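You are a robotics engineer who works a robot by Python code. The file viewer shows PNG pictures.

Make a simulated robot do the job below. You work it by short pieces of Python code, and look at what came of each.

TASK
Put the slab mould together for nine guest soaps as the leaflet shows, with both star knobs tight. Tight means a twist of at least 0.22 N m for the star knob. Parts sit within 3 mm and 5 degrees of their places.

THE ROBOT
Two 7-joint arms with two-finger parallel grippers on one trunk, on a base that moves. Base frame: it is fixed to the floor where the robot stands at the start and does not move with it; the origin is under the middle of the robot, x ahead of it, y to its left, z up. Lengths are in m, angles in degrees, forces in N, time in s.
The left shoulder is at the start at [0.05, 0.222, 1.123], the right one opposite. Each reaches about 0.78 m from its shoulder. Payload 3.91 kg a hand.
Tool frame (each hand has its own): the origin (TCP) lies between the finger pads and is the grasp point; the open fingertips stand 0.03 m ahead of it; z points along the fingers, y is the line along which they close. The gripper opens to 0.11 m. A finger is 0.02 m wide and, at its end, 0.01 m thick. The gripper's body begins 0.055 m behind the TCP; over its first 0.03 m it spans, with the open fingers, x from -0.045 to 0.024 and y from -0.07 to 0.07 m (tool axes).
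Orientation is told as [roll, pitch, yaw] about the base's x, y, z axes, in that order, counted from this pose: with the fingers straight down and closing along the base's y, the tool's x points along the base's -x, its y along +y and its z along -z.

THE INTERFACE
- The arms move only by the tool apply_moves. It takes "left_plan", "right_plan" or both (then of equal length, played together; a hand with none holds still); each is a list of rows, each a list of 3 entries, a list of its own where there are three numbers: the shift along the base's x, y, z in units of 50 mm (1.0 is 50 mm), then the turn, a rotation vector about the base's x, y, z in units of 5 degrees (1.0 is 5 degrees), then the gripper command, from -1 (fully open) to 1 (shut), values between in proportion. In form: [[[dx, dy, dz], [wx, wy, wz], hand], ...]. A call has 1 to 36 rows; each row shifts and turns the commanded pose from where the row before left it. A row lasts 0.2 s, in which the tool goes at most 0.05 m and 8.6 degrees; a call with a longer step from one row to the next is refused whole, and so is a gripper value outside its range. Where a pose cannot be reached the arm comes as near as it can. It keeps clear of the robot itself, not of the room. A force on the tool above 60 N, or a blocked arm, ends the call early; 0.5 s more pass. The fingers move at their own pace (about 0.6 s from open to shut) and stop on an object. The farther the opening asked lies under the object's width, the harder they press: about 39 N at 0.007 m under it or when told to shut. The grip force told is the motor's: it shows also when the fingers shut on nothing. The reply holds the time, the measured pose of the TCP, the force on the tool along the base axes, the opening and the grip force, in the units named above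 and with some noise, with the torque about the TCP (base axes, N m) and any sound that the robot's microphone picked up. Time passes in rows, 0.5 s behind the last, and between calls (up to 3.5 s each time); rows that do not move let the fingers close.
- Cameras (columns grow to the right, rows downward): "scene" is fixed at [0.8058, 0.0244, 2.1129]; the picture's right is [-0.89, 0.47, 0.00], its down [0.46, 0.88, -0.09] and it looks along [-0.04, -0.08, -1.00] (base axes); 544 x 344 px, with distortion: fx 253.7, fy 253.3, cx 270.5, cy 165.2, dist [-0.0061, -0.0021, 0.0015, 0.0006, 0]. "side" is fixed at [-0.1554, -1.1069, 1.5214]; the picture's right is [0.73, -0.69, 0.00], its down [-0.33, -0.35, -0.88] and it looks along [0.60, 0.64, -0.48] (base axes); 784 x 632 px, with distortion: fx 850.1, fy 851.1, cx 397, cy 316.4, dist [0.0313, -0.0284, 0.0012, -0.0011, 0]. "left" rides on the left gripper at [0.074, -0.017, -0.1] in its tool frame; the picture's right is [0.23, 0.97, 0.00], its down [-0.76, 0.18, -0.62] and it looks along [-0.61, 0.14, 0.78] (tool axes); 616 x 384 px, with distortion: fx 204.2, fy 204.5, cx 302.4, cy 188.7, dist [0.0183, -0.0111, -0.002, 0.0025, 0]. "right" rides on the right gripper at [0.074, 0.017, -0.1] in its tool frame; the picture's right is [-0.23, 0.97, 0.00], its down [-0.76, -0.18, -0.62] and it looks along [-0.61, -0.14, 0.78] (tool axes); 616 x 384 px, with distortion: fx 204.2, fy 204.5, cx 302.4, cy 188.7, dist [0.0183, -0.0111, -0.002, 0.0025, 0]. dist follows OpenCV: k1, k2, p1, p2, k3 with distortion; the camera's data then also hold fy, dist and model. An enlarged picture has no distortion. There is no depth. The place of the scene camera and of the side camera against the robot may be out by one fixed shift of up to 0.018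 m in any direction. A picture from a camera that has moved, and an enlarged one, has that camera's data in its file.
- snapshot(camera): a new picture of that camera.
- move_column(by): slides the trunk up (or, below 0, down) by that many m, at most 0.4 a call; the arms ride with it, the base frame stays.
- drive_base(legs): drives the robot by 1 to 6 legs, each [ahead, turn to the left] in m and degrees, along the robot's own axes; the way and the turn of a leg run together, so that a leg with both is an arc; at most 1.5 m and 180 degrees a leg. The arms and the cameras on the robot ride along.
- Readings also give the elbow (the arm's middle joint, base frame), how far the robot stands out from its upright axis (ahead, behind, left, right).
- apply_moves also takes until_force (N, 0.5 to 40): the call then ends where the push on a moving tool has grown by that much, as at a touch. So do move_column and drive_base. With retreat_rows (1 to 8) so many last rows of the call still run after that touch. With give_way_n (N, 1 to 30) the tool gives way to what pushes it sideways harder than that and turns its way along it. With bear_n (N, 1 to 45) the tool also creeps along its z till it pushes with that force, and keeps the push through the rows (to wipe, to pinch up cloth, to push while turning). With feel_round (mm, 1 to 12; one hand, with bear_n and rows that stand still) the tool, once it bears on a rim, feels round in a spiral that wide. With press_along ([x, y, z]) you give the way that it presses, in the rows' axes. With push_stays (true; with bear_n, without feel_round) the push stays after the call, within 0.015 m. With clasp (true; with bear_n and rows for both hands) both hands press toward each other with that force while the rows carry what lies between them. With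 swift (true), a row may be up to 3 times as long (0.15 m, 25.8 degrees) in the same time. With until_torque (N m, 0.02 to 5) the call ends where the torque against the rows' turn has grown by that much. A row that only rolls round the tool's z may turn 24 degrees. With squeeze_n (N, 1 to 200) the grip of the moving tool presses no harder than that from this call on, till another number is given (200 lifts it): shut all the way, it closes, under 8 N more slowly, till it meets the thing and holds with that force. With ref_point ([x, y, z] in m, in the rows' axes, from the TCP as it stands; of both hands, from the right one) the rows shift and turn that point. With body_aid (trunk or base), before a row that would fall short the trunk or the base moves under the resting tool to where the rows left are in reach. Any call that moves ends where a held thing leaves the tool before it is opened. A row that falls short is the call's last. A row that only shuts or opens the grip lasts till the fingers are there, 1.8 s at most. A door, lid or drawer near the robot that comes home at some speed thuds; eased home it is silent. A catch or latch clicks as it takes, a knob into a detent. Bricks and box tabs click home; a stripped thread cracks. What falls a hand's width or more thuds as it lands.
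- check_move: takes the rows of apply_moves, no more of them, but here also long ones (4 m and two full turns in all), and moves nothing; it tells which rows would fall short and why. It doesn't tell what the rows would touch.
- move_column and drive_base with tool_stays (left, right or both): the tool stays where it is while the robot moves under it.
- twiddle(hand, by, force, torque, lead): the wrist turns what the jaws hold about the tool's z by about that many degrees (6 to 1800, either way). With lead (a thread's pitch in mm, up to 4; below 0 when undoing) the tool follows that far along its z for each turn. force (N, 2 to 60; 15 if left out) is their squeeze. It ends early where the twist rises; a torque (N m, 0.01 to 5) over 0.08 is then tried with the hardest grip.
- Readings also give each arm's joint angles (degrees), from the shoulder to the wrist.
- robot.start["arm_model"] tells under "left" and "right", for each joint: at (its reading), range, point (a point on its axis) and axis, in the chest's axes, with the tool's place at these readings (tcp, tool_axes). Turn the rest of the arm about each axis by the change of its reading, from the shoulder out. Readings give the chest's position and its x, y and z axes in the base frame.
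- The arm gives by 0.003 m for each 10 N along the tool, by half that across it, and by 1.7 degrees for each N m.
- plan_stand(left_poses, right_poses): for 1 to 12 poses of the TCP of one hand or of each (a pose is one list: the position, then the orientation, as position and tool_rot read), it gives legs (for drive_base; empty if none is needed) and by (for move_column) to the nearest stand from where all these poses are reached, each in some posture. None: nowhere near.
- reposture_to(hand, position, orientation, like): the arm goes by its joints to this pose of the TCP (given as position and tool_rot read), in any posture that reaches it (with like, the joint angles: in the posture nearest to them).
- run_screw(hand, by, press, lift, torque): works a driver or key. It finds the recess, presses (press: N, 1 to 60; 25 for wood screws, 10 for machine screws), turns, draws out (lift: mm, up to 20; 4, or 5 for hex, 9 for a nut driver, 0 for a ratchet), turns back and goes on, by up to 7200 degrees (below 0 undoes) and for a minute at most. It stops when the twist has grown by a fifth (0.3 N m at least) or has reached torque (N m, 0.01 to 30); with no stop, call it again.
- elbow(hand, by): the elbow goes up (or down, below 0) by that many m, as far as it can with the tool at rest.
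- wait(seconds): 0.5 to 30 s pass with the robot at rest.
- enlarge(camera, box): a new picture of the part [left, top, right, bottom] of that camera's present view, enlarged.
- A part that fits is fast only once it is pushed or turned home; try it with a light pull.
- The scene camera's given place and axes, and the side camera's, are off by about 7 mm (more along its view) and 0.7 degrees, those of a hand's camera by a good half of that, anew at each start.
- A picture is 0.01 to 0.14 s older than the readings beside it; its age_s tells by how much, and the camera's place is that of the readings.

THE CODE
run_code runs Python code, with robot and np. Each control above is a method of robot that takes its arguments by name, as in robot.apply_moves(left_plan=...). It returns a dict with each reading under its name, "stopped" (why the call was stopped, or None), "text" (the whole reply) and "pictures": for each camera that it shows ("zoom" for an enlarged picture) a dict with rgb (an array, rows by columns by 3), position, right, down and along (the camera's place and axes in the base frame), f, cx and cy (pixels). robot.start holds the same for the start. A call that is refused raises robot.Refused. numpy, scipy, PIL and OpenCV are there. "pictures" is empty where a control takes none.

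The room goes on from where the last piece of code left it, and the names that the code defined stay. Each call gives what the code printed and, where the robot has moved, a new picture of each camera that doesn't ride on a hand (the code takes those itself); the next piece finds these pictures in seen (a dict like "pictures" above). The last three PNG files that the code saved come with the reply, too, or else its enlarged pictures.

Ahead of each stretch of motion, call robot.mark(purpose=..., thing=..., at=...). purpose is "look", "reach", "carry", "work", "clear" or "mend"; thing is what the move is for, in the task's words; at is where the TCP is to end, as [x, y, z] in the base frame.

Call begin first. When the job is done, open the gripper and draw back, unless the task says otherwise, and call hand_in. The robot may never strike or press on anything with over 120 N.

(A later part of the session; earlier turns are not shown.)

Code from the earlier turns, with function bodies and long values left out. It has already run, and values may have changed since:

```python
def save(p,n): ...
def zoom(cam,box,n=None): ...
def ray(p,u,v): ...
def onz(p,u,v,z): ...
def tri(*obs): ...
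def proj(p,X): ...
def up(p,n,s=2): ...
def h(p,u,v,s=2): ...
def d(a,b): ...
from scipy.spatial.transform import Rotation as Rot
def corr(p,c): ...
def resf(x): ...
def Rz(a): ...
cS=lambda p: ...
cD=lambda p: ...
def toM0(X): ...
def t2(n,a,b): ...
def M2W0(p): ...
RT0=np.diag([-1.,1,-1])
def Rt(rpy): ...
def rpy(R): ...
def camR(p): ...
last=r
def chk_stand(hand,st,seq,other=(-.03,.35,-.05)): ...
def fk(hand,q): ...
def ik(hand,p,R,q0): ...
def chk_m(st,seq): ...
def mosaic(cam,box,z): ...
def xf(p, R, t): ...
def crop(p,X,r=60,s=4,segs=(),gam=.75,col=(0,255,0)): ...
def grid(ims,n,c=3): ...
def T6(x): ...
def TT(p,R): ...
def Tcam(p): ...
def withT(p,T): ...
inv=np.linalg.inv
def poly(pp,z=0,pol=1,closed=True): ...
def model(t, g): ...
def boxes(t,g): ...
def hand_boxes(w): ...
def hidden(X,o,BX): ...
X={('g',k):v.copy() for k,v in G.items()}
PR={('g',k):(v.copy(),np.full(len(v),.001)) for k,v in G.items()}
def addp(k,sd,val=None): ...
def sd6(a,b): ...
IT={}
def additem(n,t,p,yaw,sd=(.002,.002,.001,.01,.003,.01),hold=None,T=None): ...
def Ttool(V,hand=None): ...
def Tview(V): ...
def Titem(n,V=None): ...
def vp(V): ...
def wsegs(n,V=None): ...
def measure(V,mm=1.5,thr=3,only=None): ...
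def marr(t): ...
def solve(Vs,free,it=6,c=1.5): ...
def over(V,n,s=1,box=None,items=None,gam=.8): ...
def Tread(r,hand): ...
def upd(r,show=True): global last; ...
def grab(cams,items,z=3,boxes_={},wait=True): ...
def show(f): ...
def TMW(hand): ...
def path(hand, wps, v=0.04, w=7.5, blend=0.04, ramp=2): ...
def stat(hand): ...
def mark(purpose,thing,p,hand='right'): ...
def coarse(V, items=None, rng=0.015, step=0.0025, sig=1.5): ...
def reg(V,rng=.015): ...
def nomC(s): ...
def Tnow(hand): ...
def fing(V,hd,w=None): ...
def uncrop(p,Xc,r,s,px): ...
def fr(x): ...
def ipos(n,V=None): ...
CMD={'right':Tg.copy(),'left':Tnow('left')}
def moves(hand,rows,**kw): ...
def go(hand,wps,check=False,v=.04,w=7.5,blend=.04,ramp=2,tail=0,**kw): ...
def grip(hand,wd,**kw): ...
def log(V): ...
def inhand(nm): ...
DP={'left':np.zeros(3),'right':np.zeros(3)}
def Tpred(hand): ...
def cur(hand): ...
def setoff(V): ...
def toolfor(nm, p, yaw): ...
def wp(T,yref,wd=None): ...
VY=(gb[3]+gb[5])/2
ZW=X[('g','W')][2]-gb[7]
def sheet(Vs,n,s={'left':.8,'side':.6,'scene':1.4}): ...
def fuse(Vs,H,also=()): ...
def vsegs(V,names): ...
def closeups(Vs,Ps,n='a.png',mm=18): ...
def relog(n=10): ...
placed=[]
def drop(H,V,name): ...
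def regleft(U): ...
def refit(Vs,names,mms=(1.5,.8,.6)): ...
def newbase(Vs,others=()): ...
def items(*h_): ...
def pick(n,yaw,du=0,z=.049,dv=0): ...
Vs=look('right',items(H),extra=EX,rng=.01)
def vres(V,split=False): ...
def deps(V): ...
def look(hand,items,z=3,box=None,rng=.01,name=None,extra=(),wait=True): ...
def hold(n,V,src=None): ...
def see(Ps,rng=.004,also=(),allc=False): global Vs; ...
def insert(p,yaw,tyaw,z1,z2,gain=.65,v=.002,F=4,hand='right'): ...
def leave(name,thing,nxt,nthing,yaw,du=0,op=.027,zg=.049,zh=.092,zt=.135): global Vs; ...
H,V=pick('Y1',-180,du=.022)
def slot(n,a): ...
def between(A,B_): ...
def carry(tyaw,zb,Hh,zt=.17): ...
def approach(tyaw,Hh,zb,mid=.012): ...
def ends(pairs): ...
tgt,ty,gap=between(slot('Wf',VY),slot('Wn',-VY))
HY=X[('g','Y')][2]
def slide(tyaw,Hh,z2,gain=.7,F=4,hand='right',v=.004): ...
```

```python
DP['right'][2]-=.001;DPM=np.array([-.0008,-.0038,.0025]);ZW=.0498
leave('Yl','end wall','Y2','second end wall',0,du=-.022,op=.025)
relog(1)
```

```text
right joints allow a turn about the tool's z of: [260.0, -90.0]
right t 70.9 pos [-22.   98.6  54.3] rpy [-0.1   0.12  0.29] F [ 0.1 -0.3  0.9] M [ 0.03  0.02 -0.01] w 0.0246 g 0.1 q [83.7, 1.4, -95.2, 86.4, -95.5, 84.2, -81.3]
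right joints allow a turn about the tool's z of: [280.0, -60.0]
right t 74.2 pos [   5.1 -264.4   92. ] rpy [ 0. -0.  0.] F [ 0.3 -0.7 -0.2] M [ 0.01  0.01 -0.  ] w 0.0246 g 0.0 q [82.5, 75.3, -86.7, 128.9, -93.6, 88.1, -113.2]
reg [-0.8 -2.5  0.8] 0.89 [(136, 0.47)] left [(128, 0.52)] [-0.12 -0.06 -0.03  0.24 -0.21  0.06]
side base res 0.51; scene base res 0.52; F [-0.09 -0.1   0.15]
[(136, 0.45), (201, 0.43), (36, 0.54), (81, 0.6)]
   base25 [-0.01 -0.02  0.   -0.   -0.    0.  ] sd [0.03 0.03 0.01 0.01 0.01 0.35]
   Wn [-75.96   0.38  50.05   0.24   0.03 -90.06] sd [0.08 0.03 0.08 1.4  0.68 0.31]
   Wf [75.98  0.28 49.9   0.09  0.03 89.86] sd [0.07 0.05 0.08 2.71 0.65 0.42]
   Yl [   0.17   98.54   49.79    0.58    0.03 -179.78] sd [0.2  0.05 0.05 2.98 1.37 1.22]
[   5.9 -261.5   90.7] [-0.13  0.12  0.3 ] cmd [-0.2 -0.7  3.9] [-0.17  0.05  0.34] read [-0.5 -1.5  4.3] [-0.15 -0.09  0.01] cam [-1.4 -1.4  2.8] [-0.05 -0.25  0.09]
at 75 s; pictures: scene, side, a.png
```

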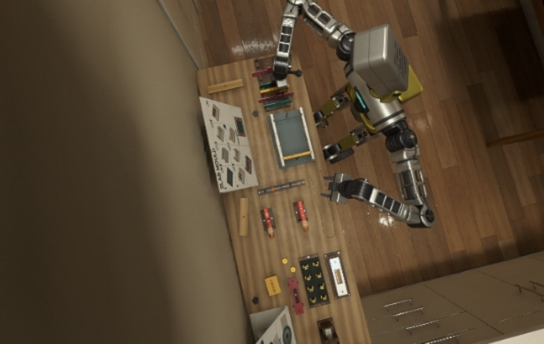

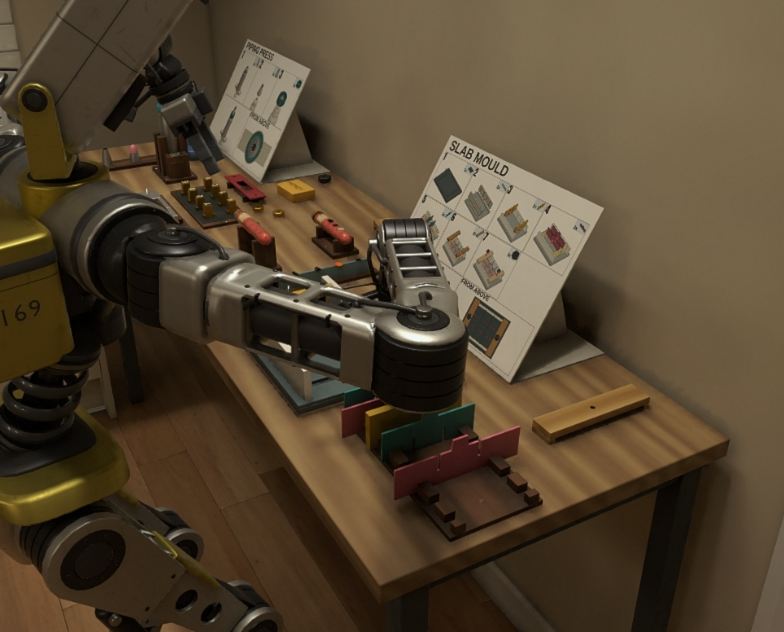

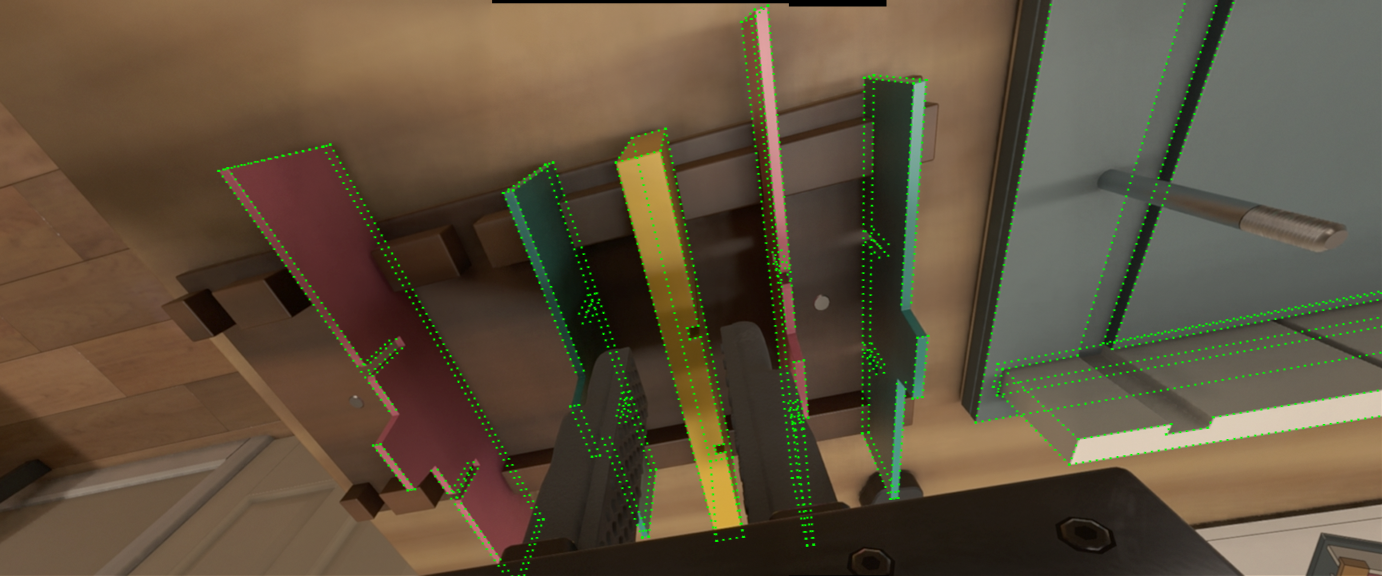

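```python
for n in placed: PR[('i',n)]=(PR[('i',n)][0],np.array([.001,.001,.0001,.005,.001,.005]))
H,V=pick('Y2',0,du=-.022)
assert .009<last['right_gripper_width']<.014
prs=[('Wn',VY),('Wf',-VY)]
def target():
    global tgt,ty,gap
    tgt,ty,gap=between(slot(*prs[0]),slot(*prs[1]));print('target',tgt*1000,round(ty,2),round(gap*1000,2))
target();mark('carry','second end wall',toolfor(H,[*tgt[:2],ZW],ty)[:3,3]);DPM=np.array([-.0005,-.0025,.003])
carry(0,.083,HY,zt=.165)
Ps=[(-.072,-VY,.052),(.072,-VY,.052)]
see(Ps,rng=.008,allc=True);ends(prs)
assert np.abs(Titem(H,Vs[0])[:2,3]-tgt[:2]).max()<.004
approach(0,HY,.0515)
see(Ps,allc=True,also=['Wn','Wf']);target();ends(prs)
```

```text
right joints allow a turn about the tool's z of: [280.0, -60.0]
right t 75.9 pos [   5.9 -261.6   49. ] rpy [ 0. -0.  0.] F [0.6 0.1 0.7] M [ 0.   -0.04 -0.02] w 0.0246 g 0.1 q [81.1, 74.7, -94.0, 127.8, -99.3, 81.6, -112.5]
reg [ 0.4  0.8 -1.2] 0.93 [(117, 0.47)] F [-0.15 -0.42 -0.06]
[   5.2 -262.3   50.7] [-0.16  0.09 -0.19] cmd [-1.  -1.3  5.5] [-0.32  0.13  0.15] read [-0.7 -0.9  3.3] [-0.18 -0.22  0.12] cam [-1.6 -0.   2.8] [-0.22 -0.32  0.09]
right joints allow a turn about the tool's z of: [280.0, -60.0]
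right t 76.9 pos [   5.2 -262.3   50.7] rpy [-0.16  0.09 -0.19] F [0.1 0.3 0.6] M [0.02 0.05 0.01] w 0.0117 g 39.2 q [81.1, 74.6, -94.0, 127.8, -99.2, 81.6, -112.5]
reg [-0.3 -0.  -0. ] 0.91 [(101, 0.51)] F [0.01 0.54 0.35]
[   5.2 -262.1   50.7] [-0.09  0.1  -0.15] cmd [-1.  -1.2  5.6] [-0.26  0.15  0.19] read [-0.7 -0.9  3.2] [-0.12 -0.2   0.06] cam [-1.7 -0.1  2.7] [-0.2  -0.31  0.09]
held [(117, 0.5)] [  27.98 -262.43   42.82    0.34    0.03   -0.04] in tool [22.82 -0.23 -7.86  0.44 -0.07  0.11]
target [ -0.161  -97.9913  49.9929] -0.03 139.93
right joints allow a turn about the tool's z of: [250.0, -90.0]
right t 79.8 pos [-23.4 -96.3 148.8] rpy [-0.44  0.07 -0.14] F [-0.  -0.2 -0.9] M [-0.    0.01  0.02] w 0.0117 g 39.2 q [93.5, 40.6, -85.9, 124.2, -83.9, 93.6, -82.4]
reg [1.3 2.  0.7] 0.9 [(185, 0.54)] left [(66, 0.48)] [-0.1  -0.12  0.05  0.14  0.03 -0.14]
side base res 0.71; scene base res 0.63; F [-0.24  0.17 -0.69]
fuse [(201, 0.61), (87, 0.55), (43, 0.68), (30, 0.94)] [ -1.97 -97.9  139.93   0.29  -0.04  -0.1 ] sd [0.04 0.04 0.02 0.14 0.3  0.12] in tool [22.95 -0.27 -8.    0.46 -0.06  0.12]
  held edges [('right', 16, np.float64(0.76)), ('left', 21, np.float64(0.66)), ('side', 16, np.float64(0.47)), ('scene', 8, np.float64(1.13))]
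[-24.9 -97.5 147.9] [-0.17  0.01 -0.21] cmd [-2.5 -2.4  4.8] [0.01 0.09 0.11] read [-0.3 -2.6  2.9] [-0.19 -0.29  0.1 ] cam [-2.6 -2.3  2.9] [-0.19 -0.23  0.05]
  end at Wn [-2.65  0.45 34.57]
  end at Wf [-0.89  0.29 34.72]
  bottom centre - target [-1.77  0.37 34.65]
right joints allow a turn about the tool's z of: [250.0, -90.0]
right t 81.9 pos [-23.1 -97.6 114.8] rpy [-0.46  0.06 -0.15] F [ 1.1 -0.7 -1.1] M [ 0.02 -0.01  0.  ] w 0.0117 g 38.7 q [89.6, 40.4, -89.0, 123.9, -89.6, 91.1, -82.9]
reg [-2.  -0.   0.3] 0.88 [(166, 0.62)] left [(66, 0.64)] [-0.13 -0.11  0.05  0.05 -0.03 -0.11]
side base res 0.74; scene base res 0.73; F [ 0.23 -0.34 -1.25]
fuse [(182, 0.57), (142, 0.56), (94, 0.47), (62, 0.84)] [  1.25 -97.5  106.35  -0.14  -0.21  -0.05] sd [0.03 0.03 0.02 0.13 0.33 0.13] in tool [22.92 -0.25 -7.98  0.46 -0.05  0.13]
  held edges [('right', 17, np.float64(0.45)), ('left', 21, np.float64(0.82)), ('side', 20, np.float64(0.49)), ('scene', 8, np.float64(1.15))]
   Wn [-75.9    0.25  49.84   0.12   0.04 -90.06]
   Wf [75.98  0.16 49.84  0.04 -0.05 89.91]
[-21.7 -97.1 114.3] [-0.6  -0.16 -0.18] cmd [-1.  -1.9  4.2] [-0.14 -0.12  0.08] read [-0.4 -2.4  3.7] [-0.13 -0.16  0.02] cam [-2.1 -1.8  2.6] [-0.12 -0.34  0.02]
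target [ -0.09   -98.1137  49.7772] -0.03 139.96
  end at Wn [0.68 0.5  1.01]
  end at Wf [2.41 0.45 1.55]
  bottom centre - target [1.54 0.47 1.28]
at 82 s; pictures: scene, side, a.png
```

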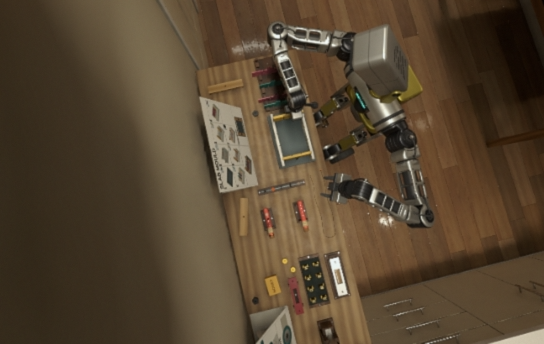

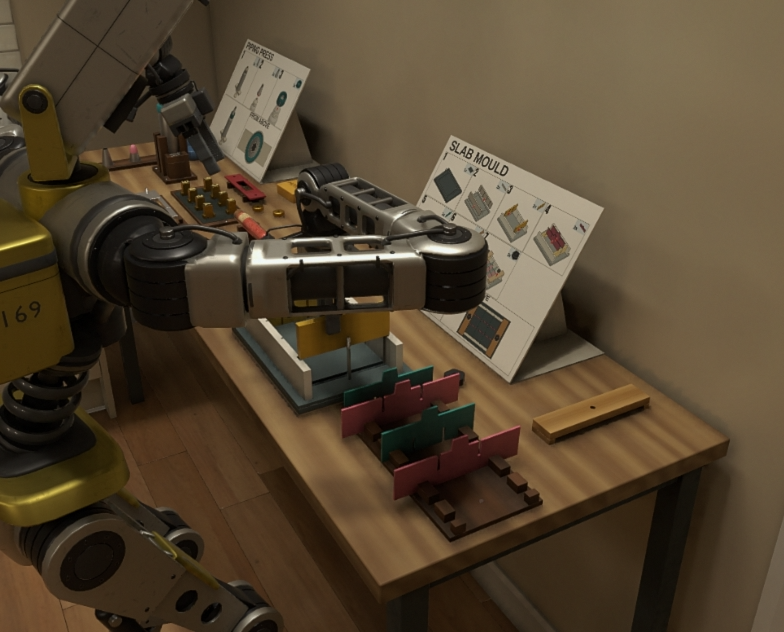

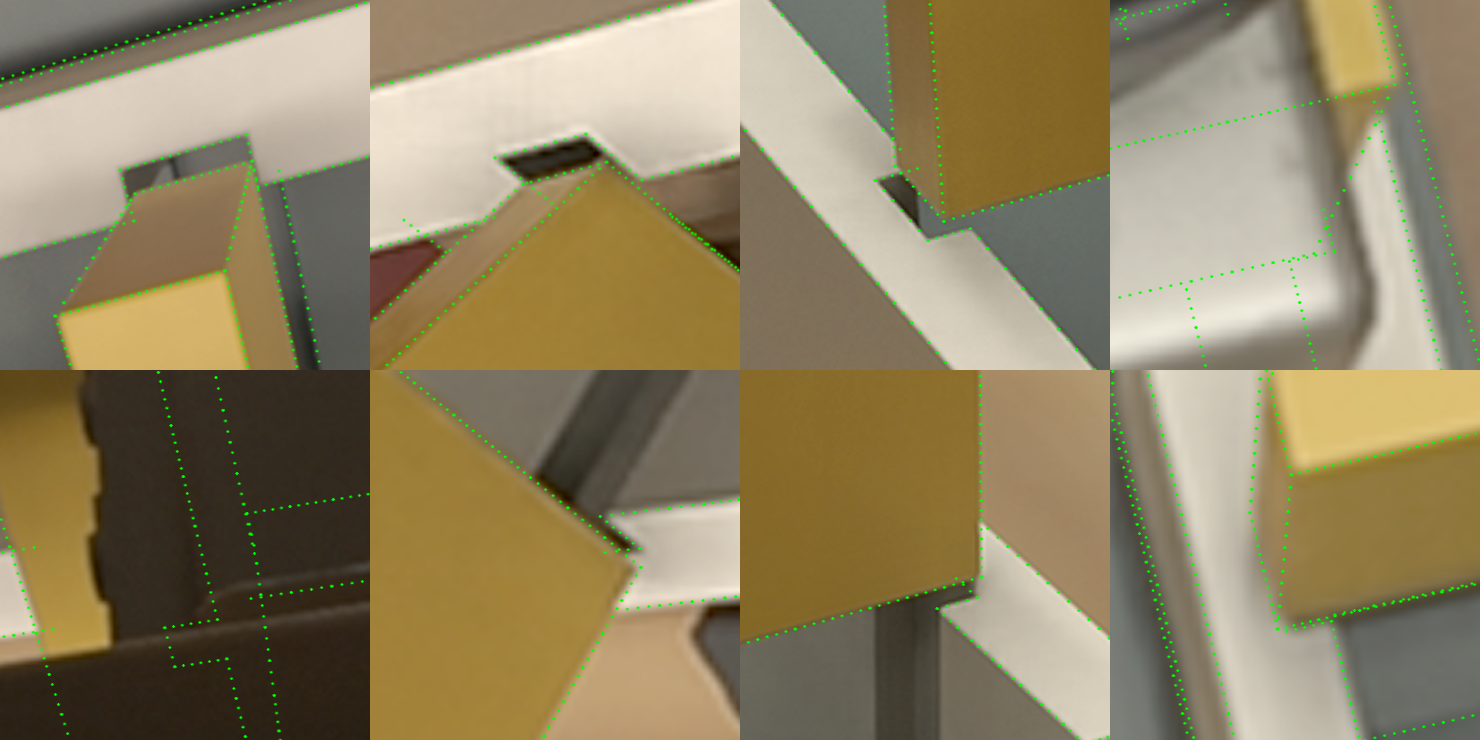

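```python
def err():
    g=X[('g',IT[H][0])];T=Titem(H,Vs[0]);R=Rz(ty);e=[R.T@((T@[s*g[0],0,-g[2],1])[:3]-tgt) for s in(1,-1)]
    return abs(e[0][0]+e[1][0])/2*1000,max(abs(e[0][1]),abs(e[1][1]))*1000
insert(tgt,ty,0,HY+tgt[2]+.0009,None,gain=.7,F=None)
see(Ps,allc=True);ends(prs);print(err())
if max(err())<.8:
    slide(0,HY,ZW-.001,F=5)
    see(Ps,allc=True,rng=.006,also=['Wn','Wf']);ends(prs)
```

```text
right joints allow a turn about the tool's z of: [250.0, -90.0]
right t 82.9 pos [-22.6 -97.5 114. ] rpy [-0.5  -0.01 -0.17] F [-0.2  0.  -0.6] M [ 0.01  0.02 -0.  ] w 0.0117 g 38.8 q [89.6, 40.4, -89.0, 124.1, -89.6, 91.1, -82.6]
reg [-0.3 -0.3 -0.3] 0.9 [(167, 0.6)] left [(63, 0.62)] [-0.11 -0.11  0.05  0.08 -0.04 -0.18]
side base res 0.67; scene base res 0.66; F [-0.02  0.13 -0.84]
fuse [(184, 0.59), (84, 0.69), (48, 0.59), (29, 0.94)] [  0.28 -97.23 106.1   -0.16  -0.22  -0.06] sd [0.03 0.03 0.02 0.13 0.32 0.11] in tool [22.92 -0.25 -7.95  0.44 -0.07  0.12]
  held edges [('right', 17, np.float64(0.55)), ('left', 21, np.float64(0.77)), ('side', 20, np.float64(0.45)), ('scene', 9, np.float64(1.09))]
[-22.7 -96.8 114. ] [-0.6  -0.16 -0.19] cmd [-1.1 -1.2  4.2] [-0.24 -0.27  0.06] read [-0.3 -2.8  3.8] [-0.13 -0.16  0.02] cam [-2.8 -0.8  3.5] [-0.13 -0.33  0.11]
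  end at Wn [-0.28  0.77  0.75]
  end at Wf [1.44 0.69 1.33]
  bottom centre - target [0.58 0.73 1.04]
(np.float64(0.5826696783641852), np.float64(0.7718855965500713))
right joints allow a turn about the tool's z of: [260.0, -90.0]
right t 87.4 pos [-22.9 -97.5  56.7] rpy [-0.49 -0.   -0.16] F [-0.5  0.7 -1.2] M [ 0.06 -0.09  0.05] w 0.0117 g 39.1 q [82.9, 40.5, -93.7, 122.9, -98.5, 86.1, -83.6]
reg [-1.   1.5 -1. ] 0.9 [(99, 0.64)] left [(59, 0.44)] [-0.02 -0.04  0.03  0.3   0.04 -0.14]
side base res 0.83; scene base res 0.73; F [-0.8   0.36  0.8 ]
fuse [(110, 0.37), (124, 0.39), (72, 0.41), (61, 0.8)] [  1.   -98.66  49.77  -0.04   0.06  -0.  ] sd [0.02 0.04 0.02 0.19 0.54 0.16] in tool [22.87 -0.21 -7.86  0.4  -0.1   0.12]
  held edges [('right', 10, np.float64(0.17)), ('left', 10, np.float64(0.88)), ('side', 11, np.float64(0.31)), ('scene', 5, np.float64(0.86))]
   Wn [-75.87  -0.32  49.79   0.03   0.04 -90.1 ]
   Wf [76.2  -0.48 49.86  0.17 -0.06 90.08]
[-21.8 -98.3  57.7] [-0.44  0.16 -0.12] cmd [-0.  -2.   5.2] [-0.19 -0.11  0.1 ] read [ 0.9 -2.   5. ] [-0.17 -0.34  0.09] cam [-0.8 -1.6  3.3] [-0.25 -0.24  0.06]
  end at Wn [  0.21  -0.03 -55.16]
  end at Wf [  1.37   0.11 -55.38]
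  bottom centre - target [  1.03  -0.58 -55.3 ]
at 88 s; pictures: scene, side, a.png
```

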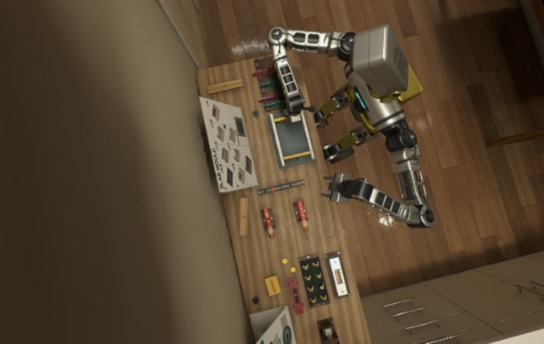

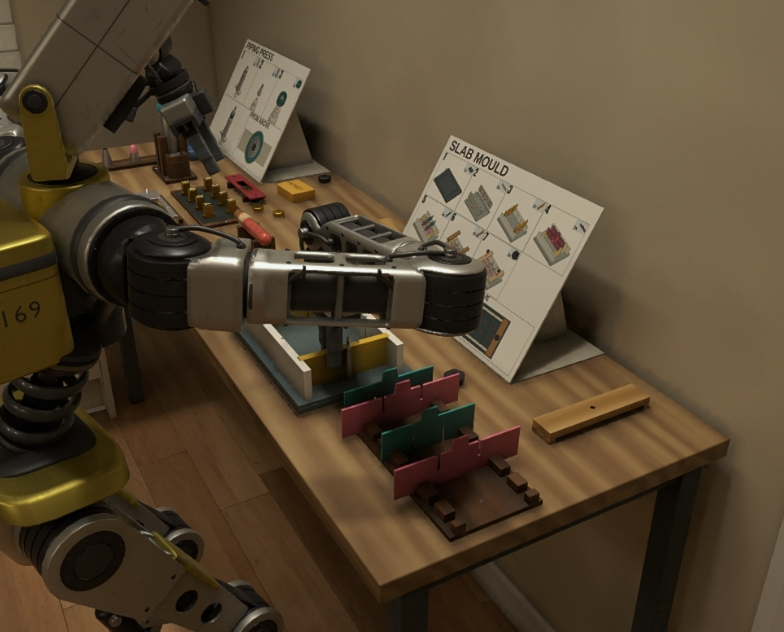

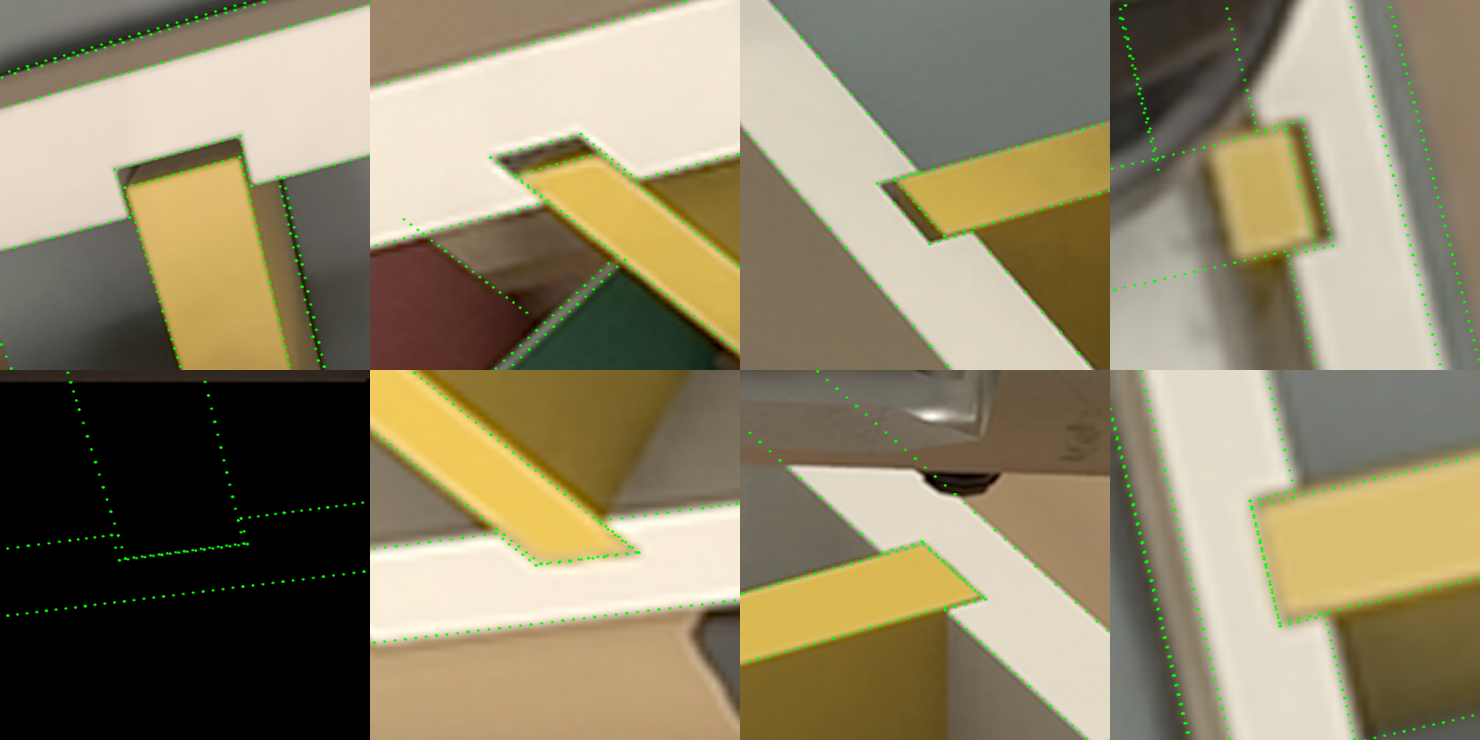

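```python
c=cur('right');go('right',[(c[0]-.0011,c[1]+.0002,c[2]+.0008,c[5],None,tuple(c[3:5]))],ramp=0)
X[('i',H)][0]-=.0008;DP['right'][2]-=.0008
leave('Yr','second end wall','P2','long divider',0,op=.022,zg=.056,zh=.097)
relog(1)
```

```text
right joints allow a turn about the tool's z of: [260.0, -90.0]
right t 88.3 pos [-22.9 -98.1  58.5] rpy [-0.44  0.16 -0.12] F [ 0.9  1.  -1.4] M [ 0.05 -0.04  0.01] w 0.0117 g 39.0 q [83.0, 40.7, -93.6, 123.4, -98.5, 86.1, -83.3]
right joints allow a turn about the tool's z of: [260.0, -90.0]
right t 88.9 pos [-22.9 -98.1  57.7] rpy [-0.44  0.16 -0.12] F [ 0.5  0.4 -0.6] M [ 0.01  0.01 -0.04] w 0.0225 g 0.1 q [82.9, 40.7, -93.6, 123.4, -98.5, 86.1, -83.3]
right joints allow a turn about the tool's z of: [280.0, -60.0]
right t 91.0 pos [  28.1 -227.8   97. ] rpy [0. 0. 0.] F [ 0.4 -0.4  0.4] M [ 0.   -0.02  0.01] w 0.0225 g 0.1 q [87.2, 66.5, -90.2, 123.3, -91.9, 88.3, -109.6]
reg [0.  0.  0.8] 0.92 [(148, 0.42)] left [(112, 0.5)] [-0.08 -0.04 -0.    0.19 -0.27 -0.12]
side base res 0.62; scene base res 0.67; F [0.03 0.07 0.02]
[(152, 0.41), (198, 0.42), (38, 0.67), (92, 0.61)]
   base32 [-0.04 -0.01  0.01 -0.   -0.    0.01] sd [0.04 0.03 0.01 0.01 0.01 0.39]
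   Wn [-76.22  -0.36  49.83   0.11   0.03 -90.03] sd [0.07 0.03 0.05 1.49 0.55 0.28]
   Wf [76.14 -0.43 49.92  0.29 -0.04 90.07] sd [0.06 0.04 0.06 2.39 0.63 0.54]
   Yl [   0.64   98.45   49.83    0.57    0.03 -179.94] sd [0.14 0.07 0.08 2.56 0.96 1.26]
   Yr [ -0.63 -98.76  49.78  -0.01   0.     0.04] sd [0.07 0.04 0.04 3.95 0.77 0.87]
[  28.  -227.4   96.4] [-0.06  0.25 -0.15] cmd [-0.1 -1.6  3.8] [-0.24  0.14 -0.05] read [-1.  -1.7  3.9] [-0.18 -0.25  0.06] cam [-1.7 -1.2  3.2] [-0.1  -0.23  0.1 ]
at 91 s; pictures: scene, side, a.png
```

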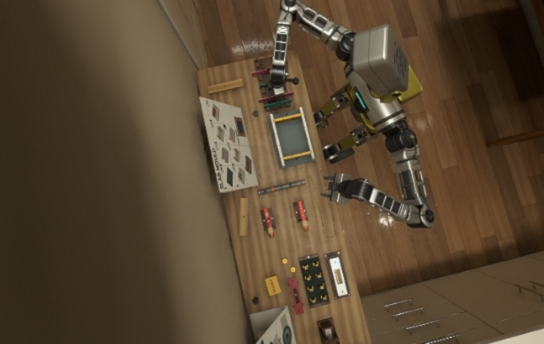

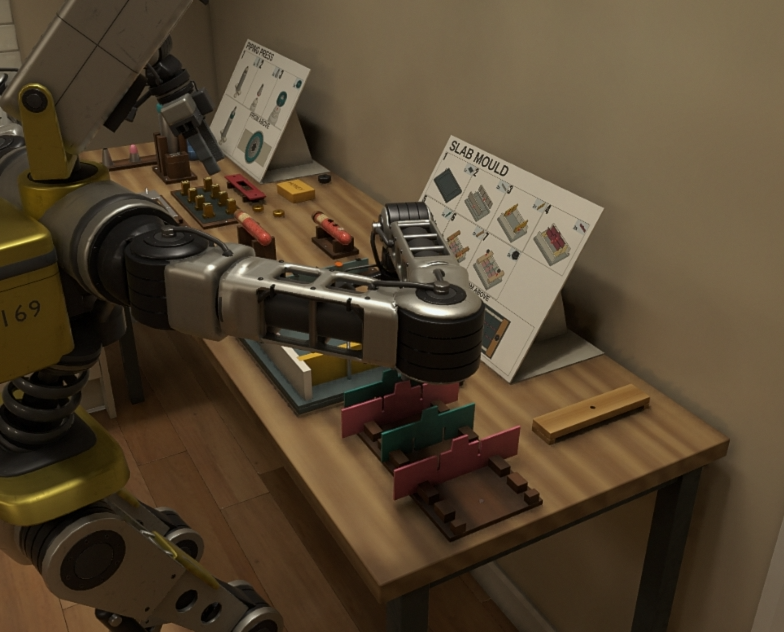

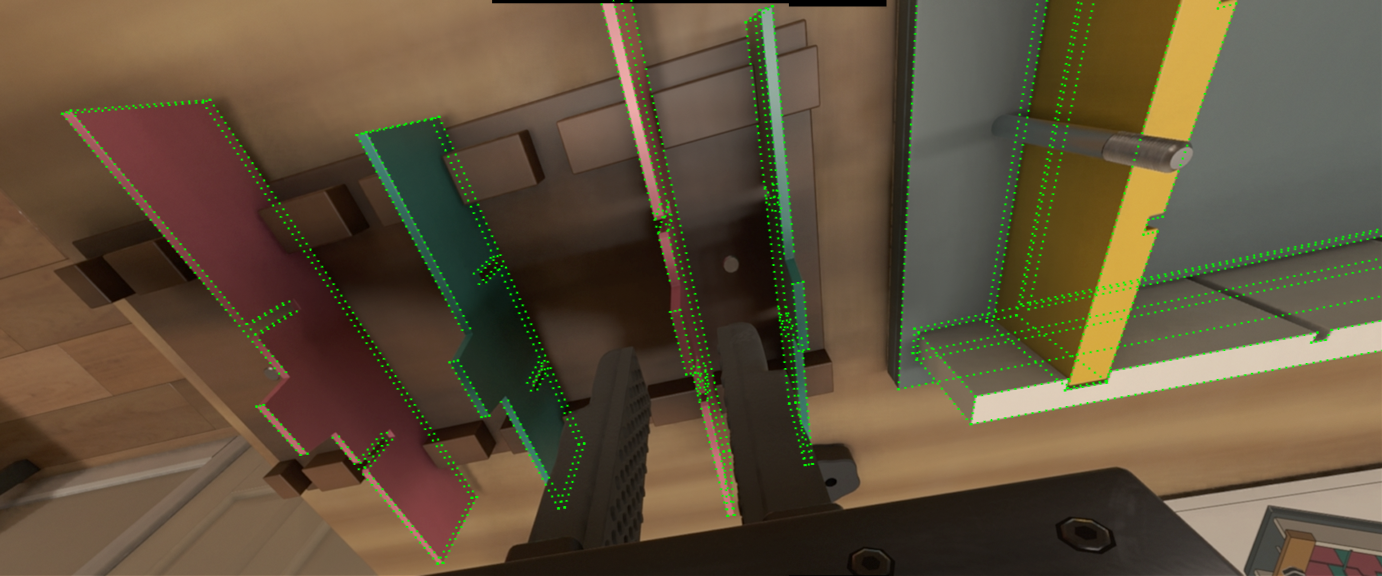

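```python
def hold(n,V,src=None):
    hd=V['cam'];nm=n+'h';T=TT([0,0,0],RT0)@inv(Ttool(V))@Titem(n);e=Rot.from_matrix(T[:3,:3]).as_euler('xyz',degrees=True)
    T=TT([0,0,0],RT0)@TT([T[0,3],-.00025,T[2,3]],Rot.from_euler('xyz',[0,e[1],180*round(e[2]/180)],degrees=True).as_matrix())
    additem(nm,IT[n][0],None,None,sd=[.0003,.001,.0002,.01,.002,.01],hold=hd,T=T);V['items'].append(nm)
    for mm in(1.2,.8,.6):
        measure(V,mm,only=[nm]);r=solve([V],lambda k:k==('i',nm))
    print('held',r,ipos(nm,V),'in tool',inhand(nm));return nm
H,V=pick('P2',0,z=.056,dv=.0013)
assert .001<last['right_gripper_width']<.005
SU=.02382;HP=X[('g','P')][2]
prs=[('Yl',-SU),('Yr',SU)];target();mark('carry','long divider',toolfor(H,[*tgt[:2],HP],ty)[:3,3]);DPM=np.array([-.001,-.0043,.0035])
carry(-90,.062,HP,zt=.175)
Ps=[(SU,.094,.052),(SU,-.094,.052)]
see(Ps,rng=.006,allc=True,also=['Yl','Yr']);target();ends(prs);over(Vs[0],'b.png',.8)
```

```text
right joints allow a turn about the tool's z of: [280.0, -60.0]
right t 92.6 pos [  27.9 -225.3   56. ] rpy [0. 0. 0.] F [-0.6  0.8 -0.3] M [-0.01 -0.01 -0.01] w 0.0225 g 0.2 q [82.2, 65.6, -92.7, 122.6, -97.8, 83.3, -109.0]
reg [ 0.  -0.4 -0.8] 0.89 [(123, 0.51)] F [ 0.12  0.27 -0.08]
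[  27.5 -224.8   56.9] [ 0.06 -0.07 -0.12] cmd [-0.5 -1.1  4.7] [-0.18  0.07 -0.17] read [-0.6 -1.3  4.5] [-0.16 -0.18  0.09] cam [-1.2 -0.9  2.4] [-0.11 -0.23  0.11]
right joints allow a turn about the tool's z of: [280.0, -60.0]
right t 93.7 pos [  27.5 -224.8   56.9] rpy [ 0.06 -0.07 -0.12] F [-0.1  0.1  0.2] M [ 0.   -0.01  0.01] w 0.0021 g 38.7 q [82.2, 65.7, -92.7, 122.6, -97.8, 83.3, -109.0]
reg [-0.   0.3 -0. ] 0.88 [(112, 0.49)] F [ 0.   -0.05 -0.11]
[  27.5 -224.9   57. ] [ 0.06 -0.08 -0.12] cmd [-0.5 -1.2  4.8] [-0.18  0.06 -0.17] read [-0.6 -1.4  4.5] [-0.16 -0.19  0.09] cam [-1.2 -1.   2.5] [-0.09 -0.23  0.11]
held [(122, 0.49)] [  27.83 -225.07   34.93    0.26    0.04   -0.07] in tool [  0.3   -0.19 -22.04   0.2    0.12   0.05]
target [23.8263 -0.1325 49.8413] -90.4 185.38
right joints allow a turn about the tool's z of: [170.0, -170.0]
right t 98.1 pos [ 24.6   3.3 132.7] rpy [ -0.08  -0.37 -90.45] F [-1.2  0.9 -1. ] M [-0.02 -0.    0.01] w 0.0021 g 39.3 q [94.9, 21.1, -92.2, 100.1, -85.4, 88.5, 2.4]
reg [1.  2.5 1. ] 0.95 [(70, 0.44)] left [(83, 0.48)] [-0.06 -0.02  0.03  0.26 -0.19 -0.09]
side base res 0.63; scene base res 0.7; F [-0.38  0.2  -0.83]
fuse [(80, 0.36), (120, 0.45), (65, 0.63), (36, 0.41)] [ 23.74   1.29 109.72  -0.17   0.22 -89.88] sd [0.08 0.07 0.06 0.64 0.67 0.32] in tool [  0.02   0.01 -21.94   0.11   0.16   0.13]
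  held edges [('right', 11, np.float64(0.6)), ('left', 14, np.float64(0.39)), ('side', 18, np.float64(0.67)), ('scene', 6, np.float64(0.69))]
   Yl [   0.35   98.38   49.7     0.55    0.02 -179.96]
   Yr [ -0.56 -98.79  49.73   0.28   0.02   0.01]
[ 23.8   1.3 131.7] [ -0.29   0.07 -90.01] cmd [-1.3 -3.2  3.8] [0.25 0.27 0.27] read [ 0.2 -4.   3.5] [-0.26  0.08 -0.1 ] cam [-2.4 -1.5  3.4] [-0.23  0.18 -0.01]
target [23.718  -0.1958 49.7593] -90.28 185.34
  end at Yl [-0.77  1.26 12.95]
  end at Yr [ 0.52  2.08 12.25]
  bottom centre - target [-0.12  1.67 12.6 ]
at 99 s; pictures: scene, side, a.png, b.png
```

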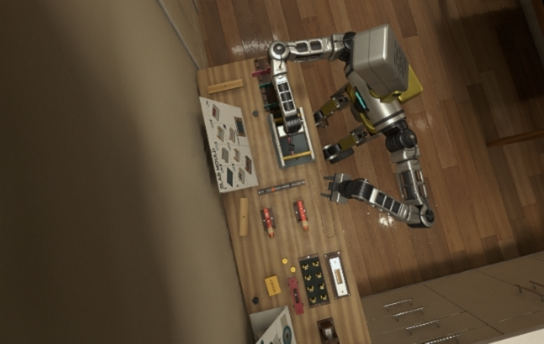

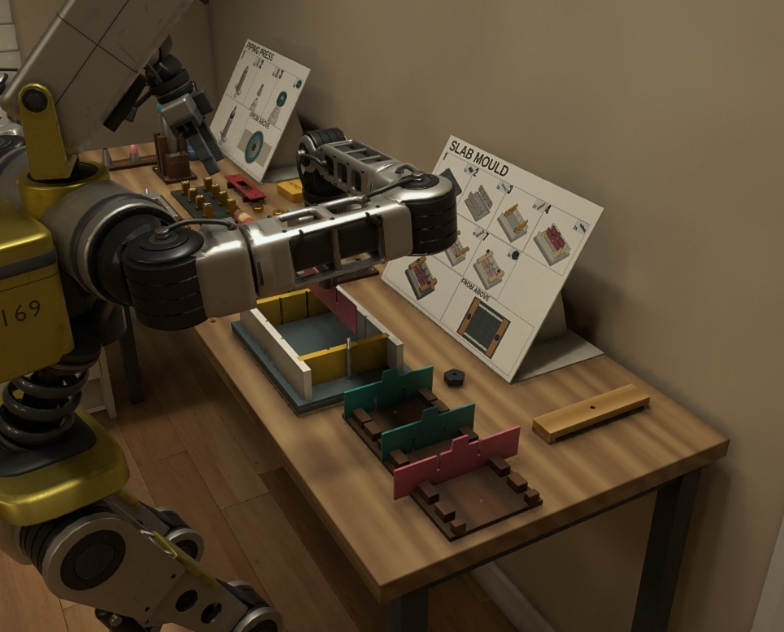

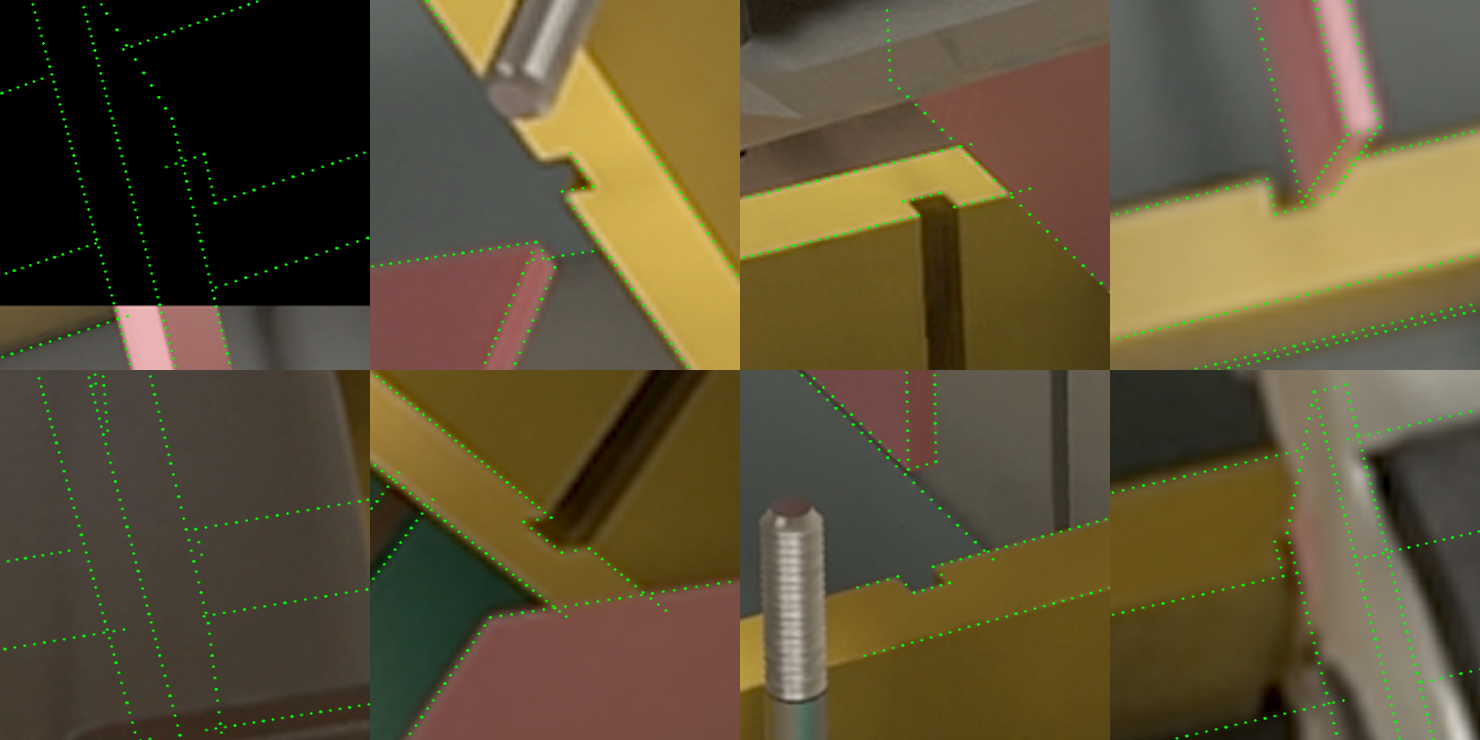

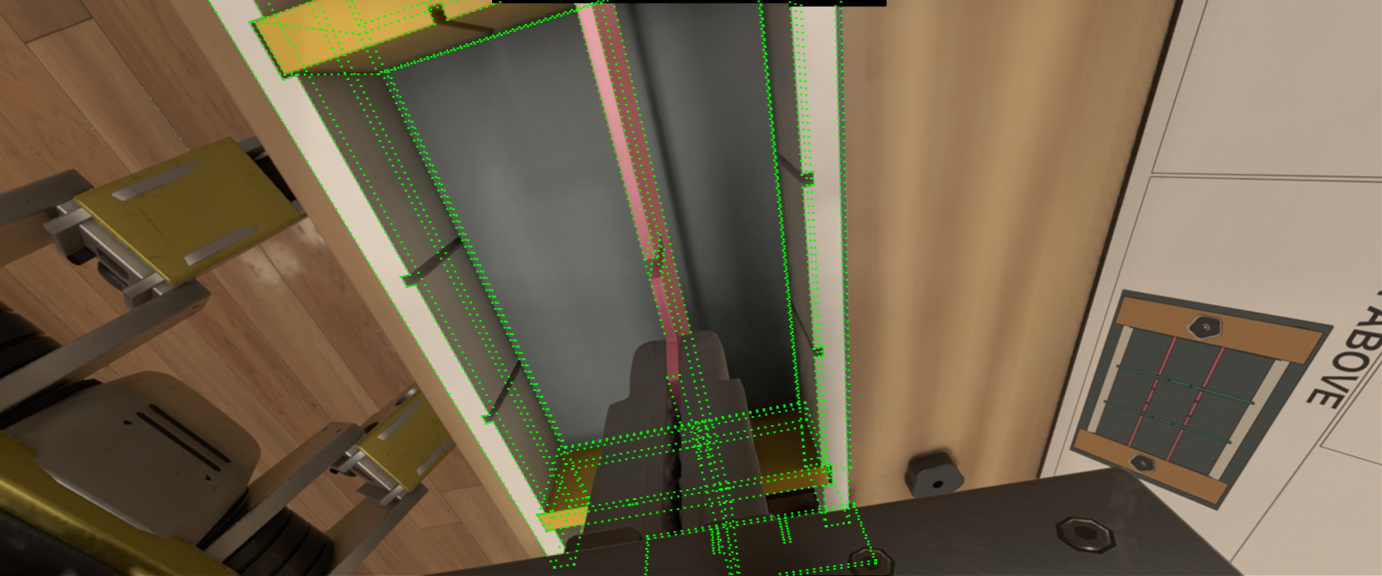

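```python
insert(tgt,ty,-90,HP+tgt[2]+.007,HP+tgt[2]+.0015,gain=.75,v=.004,F=None)
see(Ps,also=['Yl','Yr']);target();ends(prs);print(err())
```

```text
right joints allow a turn about the tool's z of: [170.0, -170.0]
right t 99.5 pos [ 23.8   0.2 120.6] rpy [ -0.16  -0.1  -90.31] F [ 0.9 -0.4  0. ] M [-0.02  0.01 -0.03] w 0.0021 g 38.6 q [93.9, 21.1, -93.1, 99.8, -86.4, 87.8, 2.5]
reg [-1.  1. -0.] 0.97 [(58, 0.43)] left [(75, 0.51)] [-0.05 -0.03  0.06  0.28 -0.19 -0.09]
side base res 0.98; scene base res 0.78; F [-0.05  0.15 -0.53]
fuse [(69, 0.49), (115, 0.39), (61, 0.58), (36, 0.41)] [ 25.22  -0.56  98.68  -0.22  -0.23 -90.41] sd [0.07 0.07 0.06 0.71 0.64 0.33] in tool [  0.13   0.   -22.06   0.16   0.15   0.12]
  held edges [('right', 11, np.float64(0.61)), ('left', 17, np.float64(0.37)), ('side', 17, np.float64(0.27)), ('scene', 5, np.float64(0.35))]
   Yl [   0.17   98.4    49.71    0.46    0.02 -179.97]
   Yr [ -0.33 -98.81  49.75   0.21  -0.03  -0.03]
[ 25.4  -0.3 120.7] [ -0.38  -0.38 -90.53] cmd [ 0.3 -3.7  3.9] [-0.02  0.5   0.05] read [-1.1 -2.4  4. ] [-0.1   0.18 -0.02] cam [-1.8 -1.9  2.5] [-0.24  0.22 -0.05]
target [23.7441 -0.2071 49.7773] -90.15 185.4
  end at Yl [ 1.7  -0.98  1.19]
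  end at Yr [ 0.87 -0.1   1.9 ]
  bottom centre - target [ 1.29 -0.54  1.54]
(np.float64(0.5360581503901091), np.float64(1.718203925818666))
at 100 s; pictures: scene, side, a.png
```

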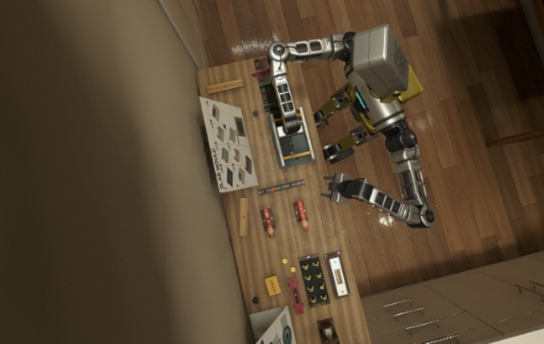

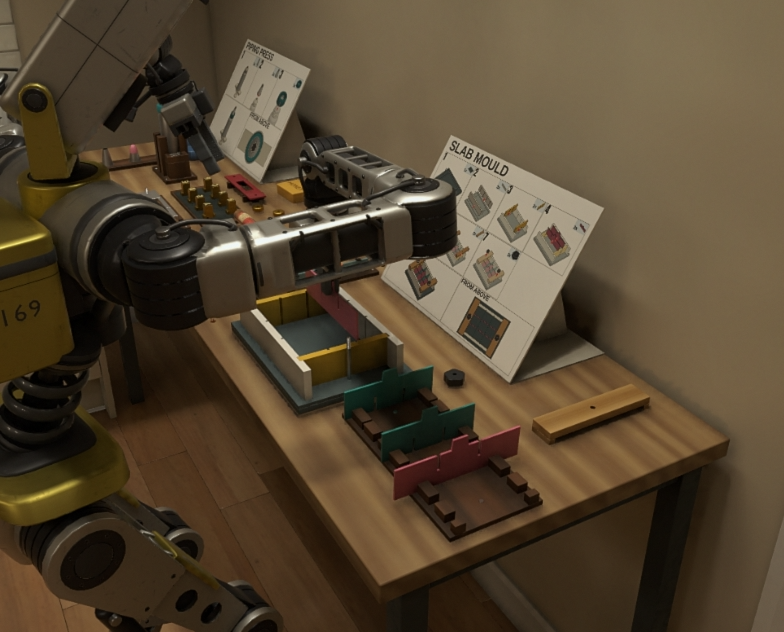

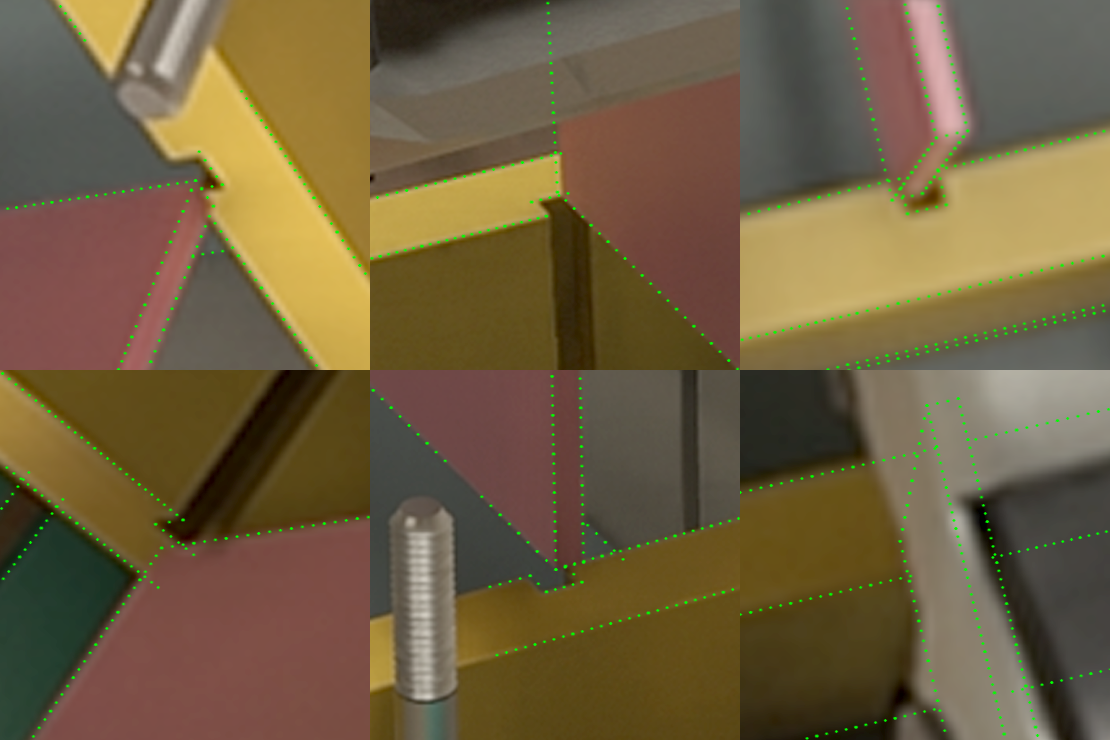

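```python
def trim_slide(tyaw,Hh,zend,also,lim=.65,n=2,F=3,allc=False):
    for i in range(n):
        if max(err())<lim: break
        insert(tgt,ty,tyaw,Hh+tgt[2]+(.0009,.0006,.0005)[i],None,gain=.75,F=None)
        see(Ps,rng=.003,allc=allc);ends(prs);print('err',np.round(err(),2))
    if max(err())<lim+.2:
        slide(tyaw,Hh,zend,F=F,gain=.6)
        see(Ps,rng=.005,also=also,allc=allc);ends(prs)
trim_slide(-90,HP,HP-.001,['Yl','Yr'])
```

```text
right joints allow a turn about the tool's z of: [170.0, -170.0]
right t 100.6 pos [ 24.2  -0.1 120.1] rpy [ -0.22  -0.2  -90.34] F [ 0.6 -0.2 -1.3] M [-0.01 -0.   -0.01] w 0.0021 g 38.9 q [93.9, 21.3, -93.2, 100.6, -87.0, 87.4, 3.0]
reg [0.5 0.2 0.5] 0.98 [(58, 0.33)] left [(75, 0.48)] [-0.06 -0.03  0.06  0.25 -0.16 -0.09]
side base res 0.92; scene base res 0.74; F [-0.28 -0.35 -0.38]
fuse [(69, 0.45), (92, 0.41), (36, 0.7), (24, 0.71)] [ 24.07  -0.27  97.43   0.09  -0.03 -90.37] sd [0.07 0.07 0.06 0.68 0.64 0.33] in tool [  0.14   0.01 -21.96   0.13   0.12   0.11]
  held edges [('right', 11, np.float64(0.66)), ('left', 17, np.float64(0.28)), ('side', 19, np.float64(0.52)), ('scene', 7, np.float64(0.69))]
[ 24.1  -0.1 119.4] [ -0.04  -0.15 -90.48] cmd [ 0.2 -3.7  3.2] [ 0.03  0.32 -0.09] read [-0.  -3.1  4.6] [-0.27  0.34  0.03] cam [-1.1 -3.4  2.3] [-0.19  0.22 -0.07]
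  end at Yl [ 0.74 -0.53  0.25]
  end at Yr [0.05 0.35 0.34]
  bottom centre - target [ 0.4  -0.09  0.29]
err [0.09 0.75]
right joints allow a turn about the tool's z of: [170.0, -170.0]
right t 101.5 pos [ 23.9  -0.  119.7] rpy [ -0.11  -0.12 -90.32] F [-0.4 -0.7 -1. ] M [-0.02 -0.    0.03] w 0.0021 g 39.3 q [93.9, 21.2, -93.2, 100.5, -86.8, 87.6, 3.0]
reg [ 0.5 -0.  -0.5] 0.98 [(59, 0.25)] left [(74, 0.43)] [-0.05 -0.03  0.05  0.25 -0.33 -0.03]
side base res 0.94; scene base res 0.73; F [ 0.23 -0.16 -0.45]
fuse [(70, 0.43), (90, 0.39), (38, 0.72), (26, 0.63)] [ 24.01  -0.25  98.37   0.13   0.03 -90.34] sd [0.07 0.07 0.06 0.68 0.65 0.32] in tool [  0.18   0.02 -21.97   0.13   0.2    0.12]
  held edges [('right', 11, np.float64(0.76)), ('left', 16, np.float64(0.29)), ('side', 19, np.float64(0.69)), ('scene', 7, np.float64(0.54))]
[ 24.   -0.  120.3] [  0.    -0.17 -90.46] cmd [ 0.4 -3.7  3.9] [-0.01  0.21 -0.24] read [-0.5 -3.8  4.4] [-0.29  0.3   0.05] cam [-1.1 -1.3  1.7] [-0.08  0.27 -0.05]
  end at Yl [ 0.68 -0.46  1.29]
  end at Yr [0.08 0.42 1.17]
  bottom centre - target [ 0.38 -0.02  1.23]
err [0.02 0.69]
right joints allow a turn about the tool's z of: [170.0, -170.0]
right t 105.7 pos [23.9  0.  68.3] rpy [ -0.08  -0.19 -90.35] F [ 1.2 -0.8 -0.6] M [ 0.07  0.01 -0.06] w 0.0021 g 39.0 q [88.9, 20.8, -96.8, 100.1, -92.4, 83.0, 2.9]
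reg [ 1.7 -0.4 -1.7] 0.99 [(47, 0.48)] left [(58, 0.67)] [-0.03 -0.05  0.07  0.31 -0.11 -0.1 ]
side base res 1.04; scene base res 0.59; F [0.21 0.43 0.46]
fuse [(58, 0.52), (91, 0.56), (52, 0.56), (38, 0.4)] [ 22.48   0.14  47.93   0.32   0.29 -89.84] sd [0.05 0.05 0.05 0.77 0.63 0.38] in tool [  0.59  -0.03 -22.11   0.17   0.39   0.15]
  held edges [('right', 11, np.float64(1.09)), ('left', 13, np.float64(0.25)), ('side', 15, np.float64(0.38)), ('scene', 6, np.float64(0.33))]
   Yl [   0.17   98.43   49.79    0.44    0.03 -179.94]
   Yr [ -0.5  -98.61  49.61   0.28   0.14   0.21]
[22.5  0.8 70. ] [  0.14  -0.1  -90.  ] cmd [-1.1 -3.   5.6] [ 0.07 -0.01  0.12] read [-0.9 -3.6  4.1] [-0.23 -0.05 -0.09] cam [-2.2 -2.5  2.4] [-0.14  0.09  0.06]
  end at Yl [ -1.5    0.1  -48.81]
  end at Yr [ -0.31   0.72 -49.47]
  bottom centre - target [ -1.01   0.59 -49.2 ]
at 106 s; pictures: scene, side, a.png
```

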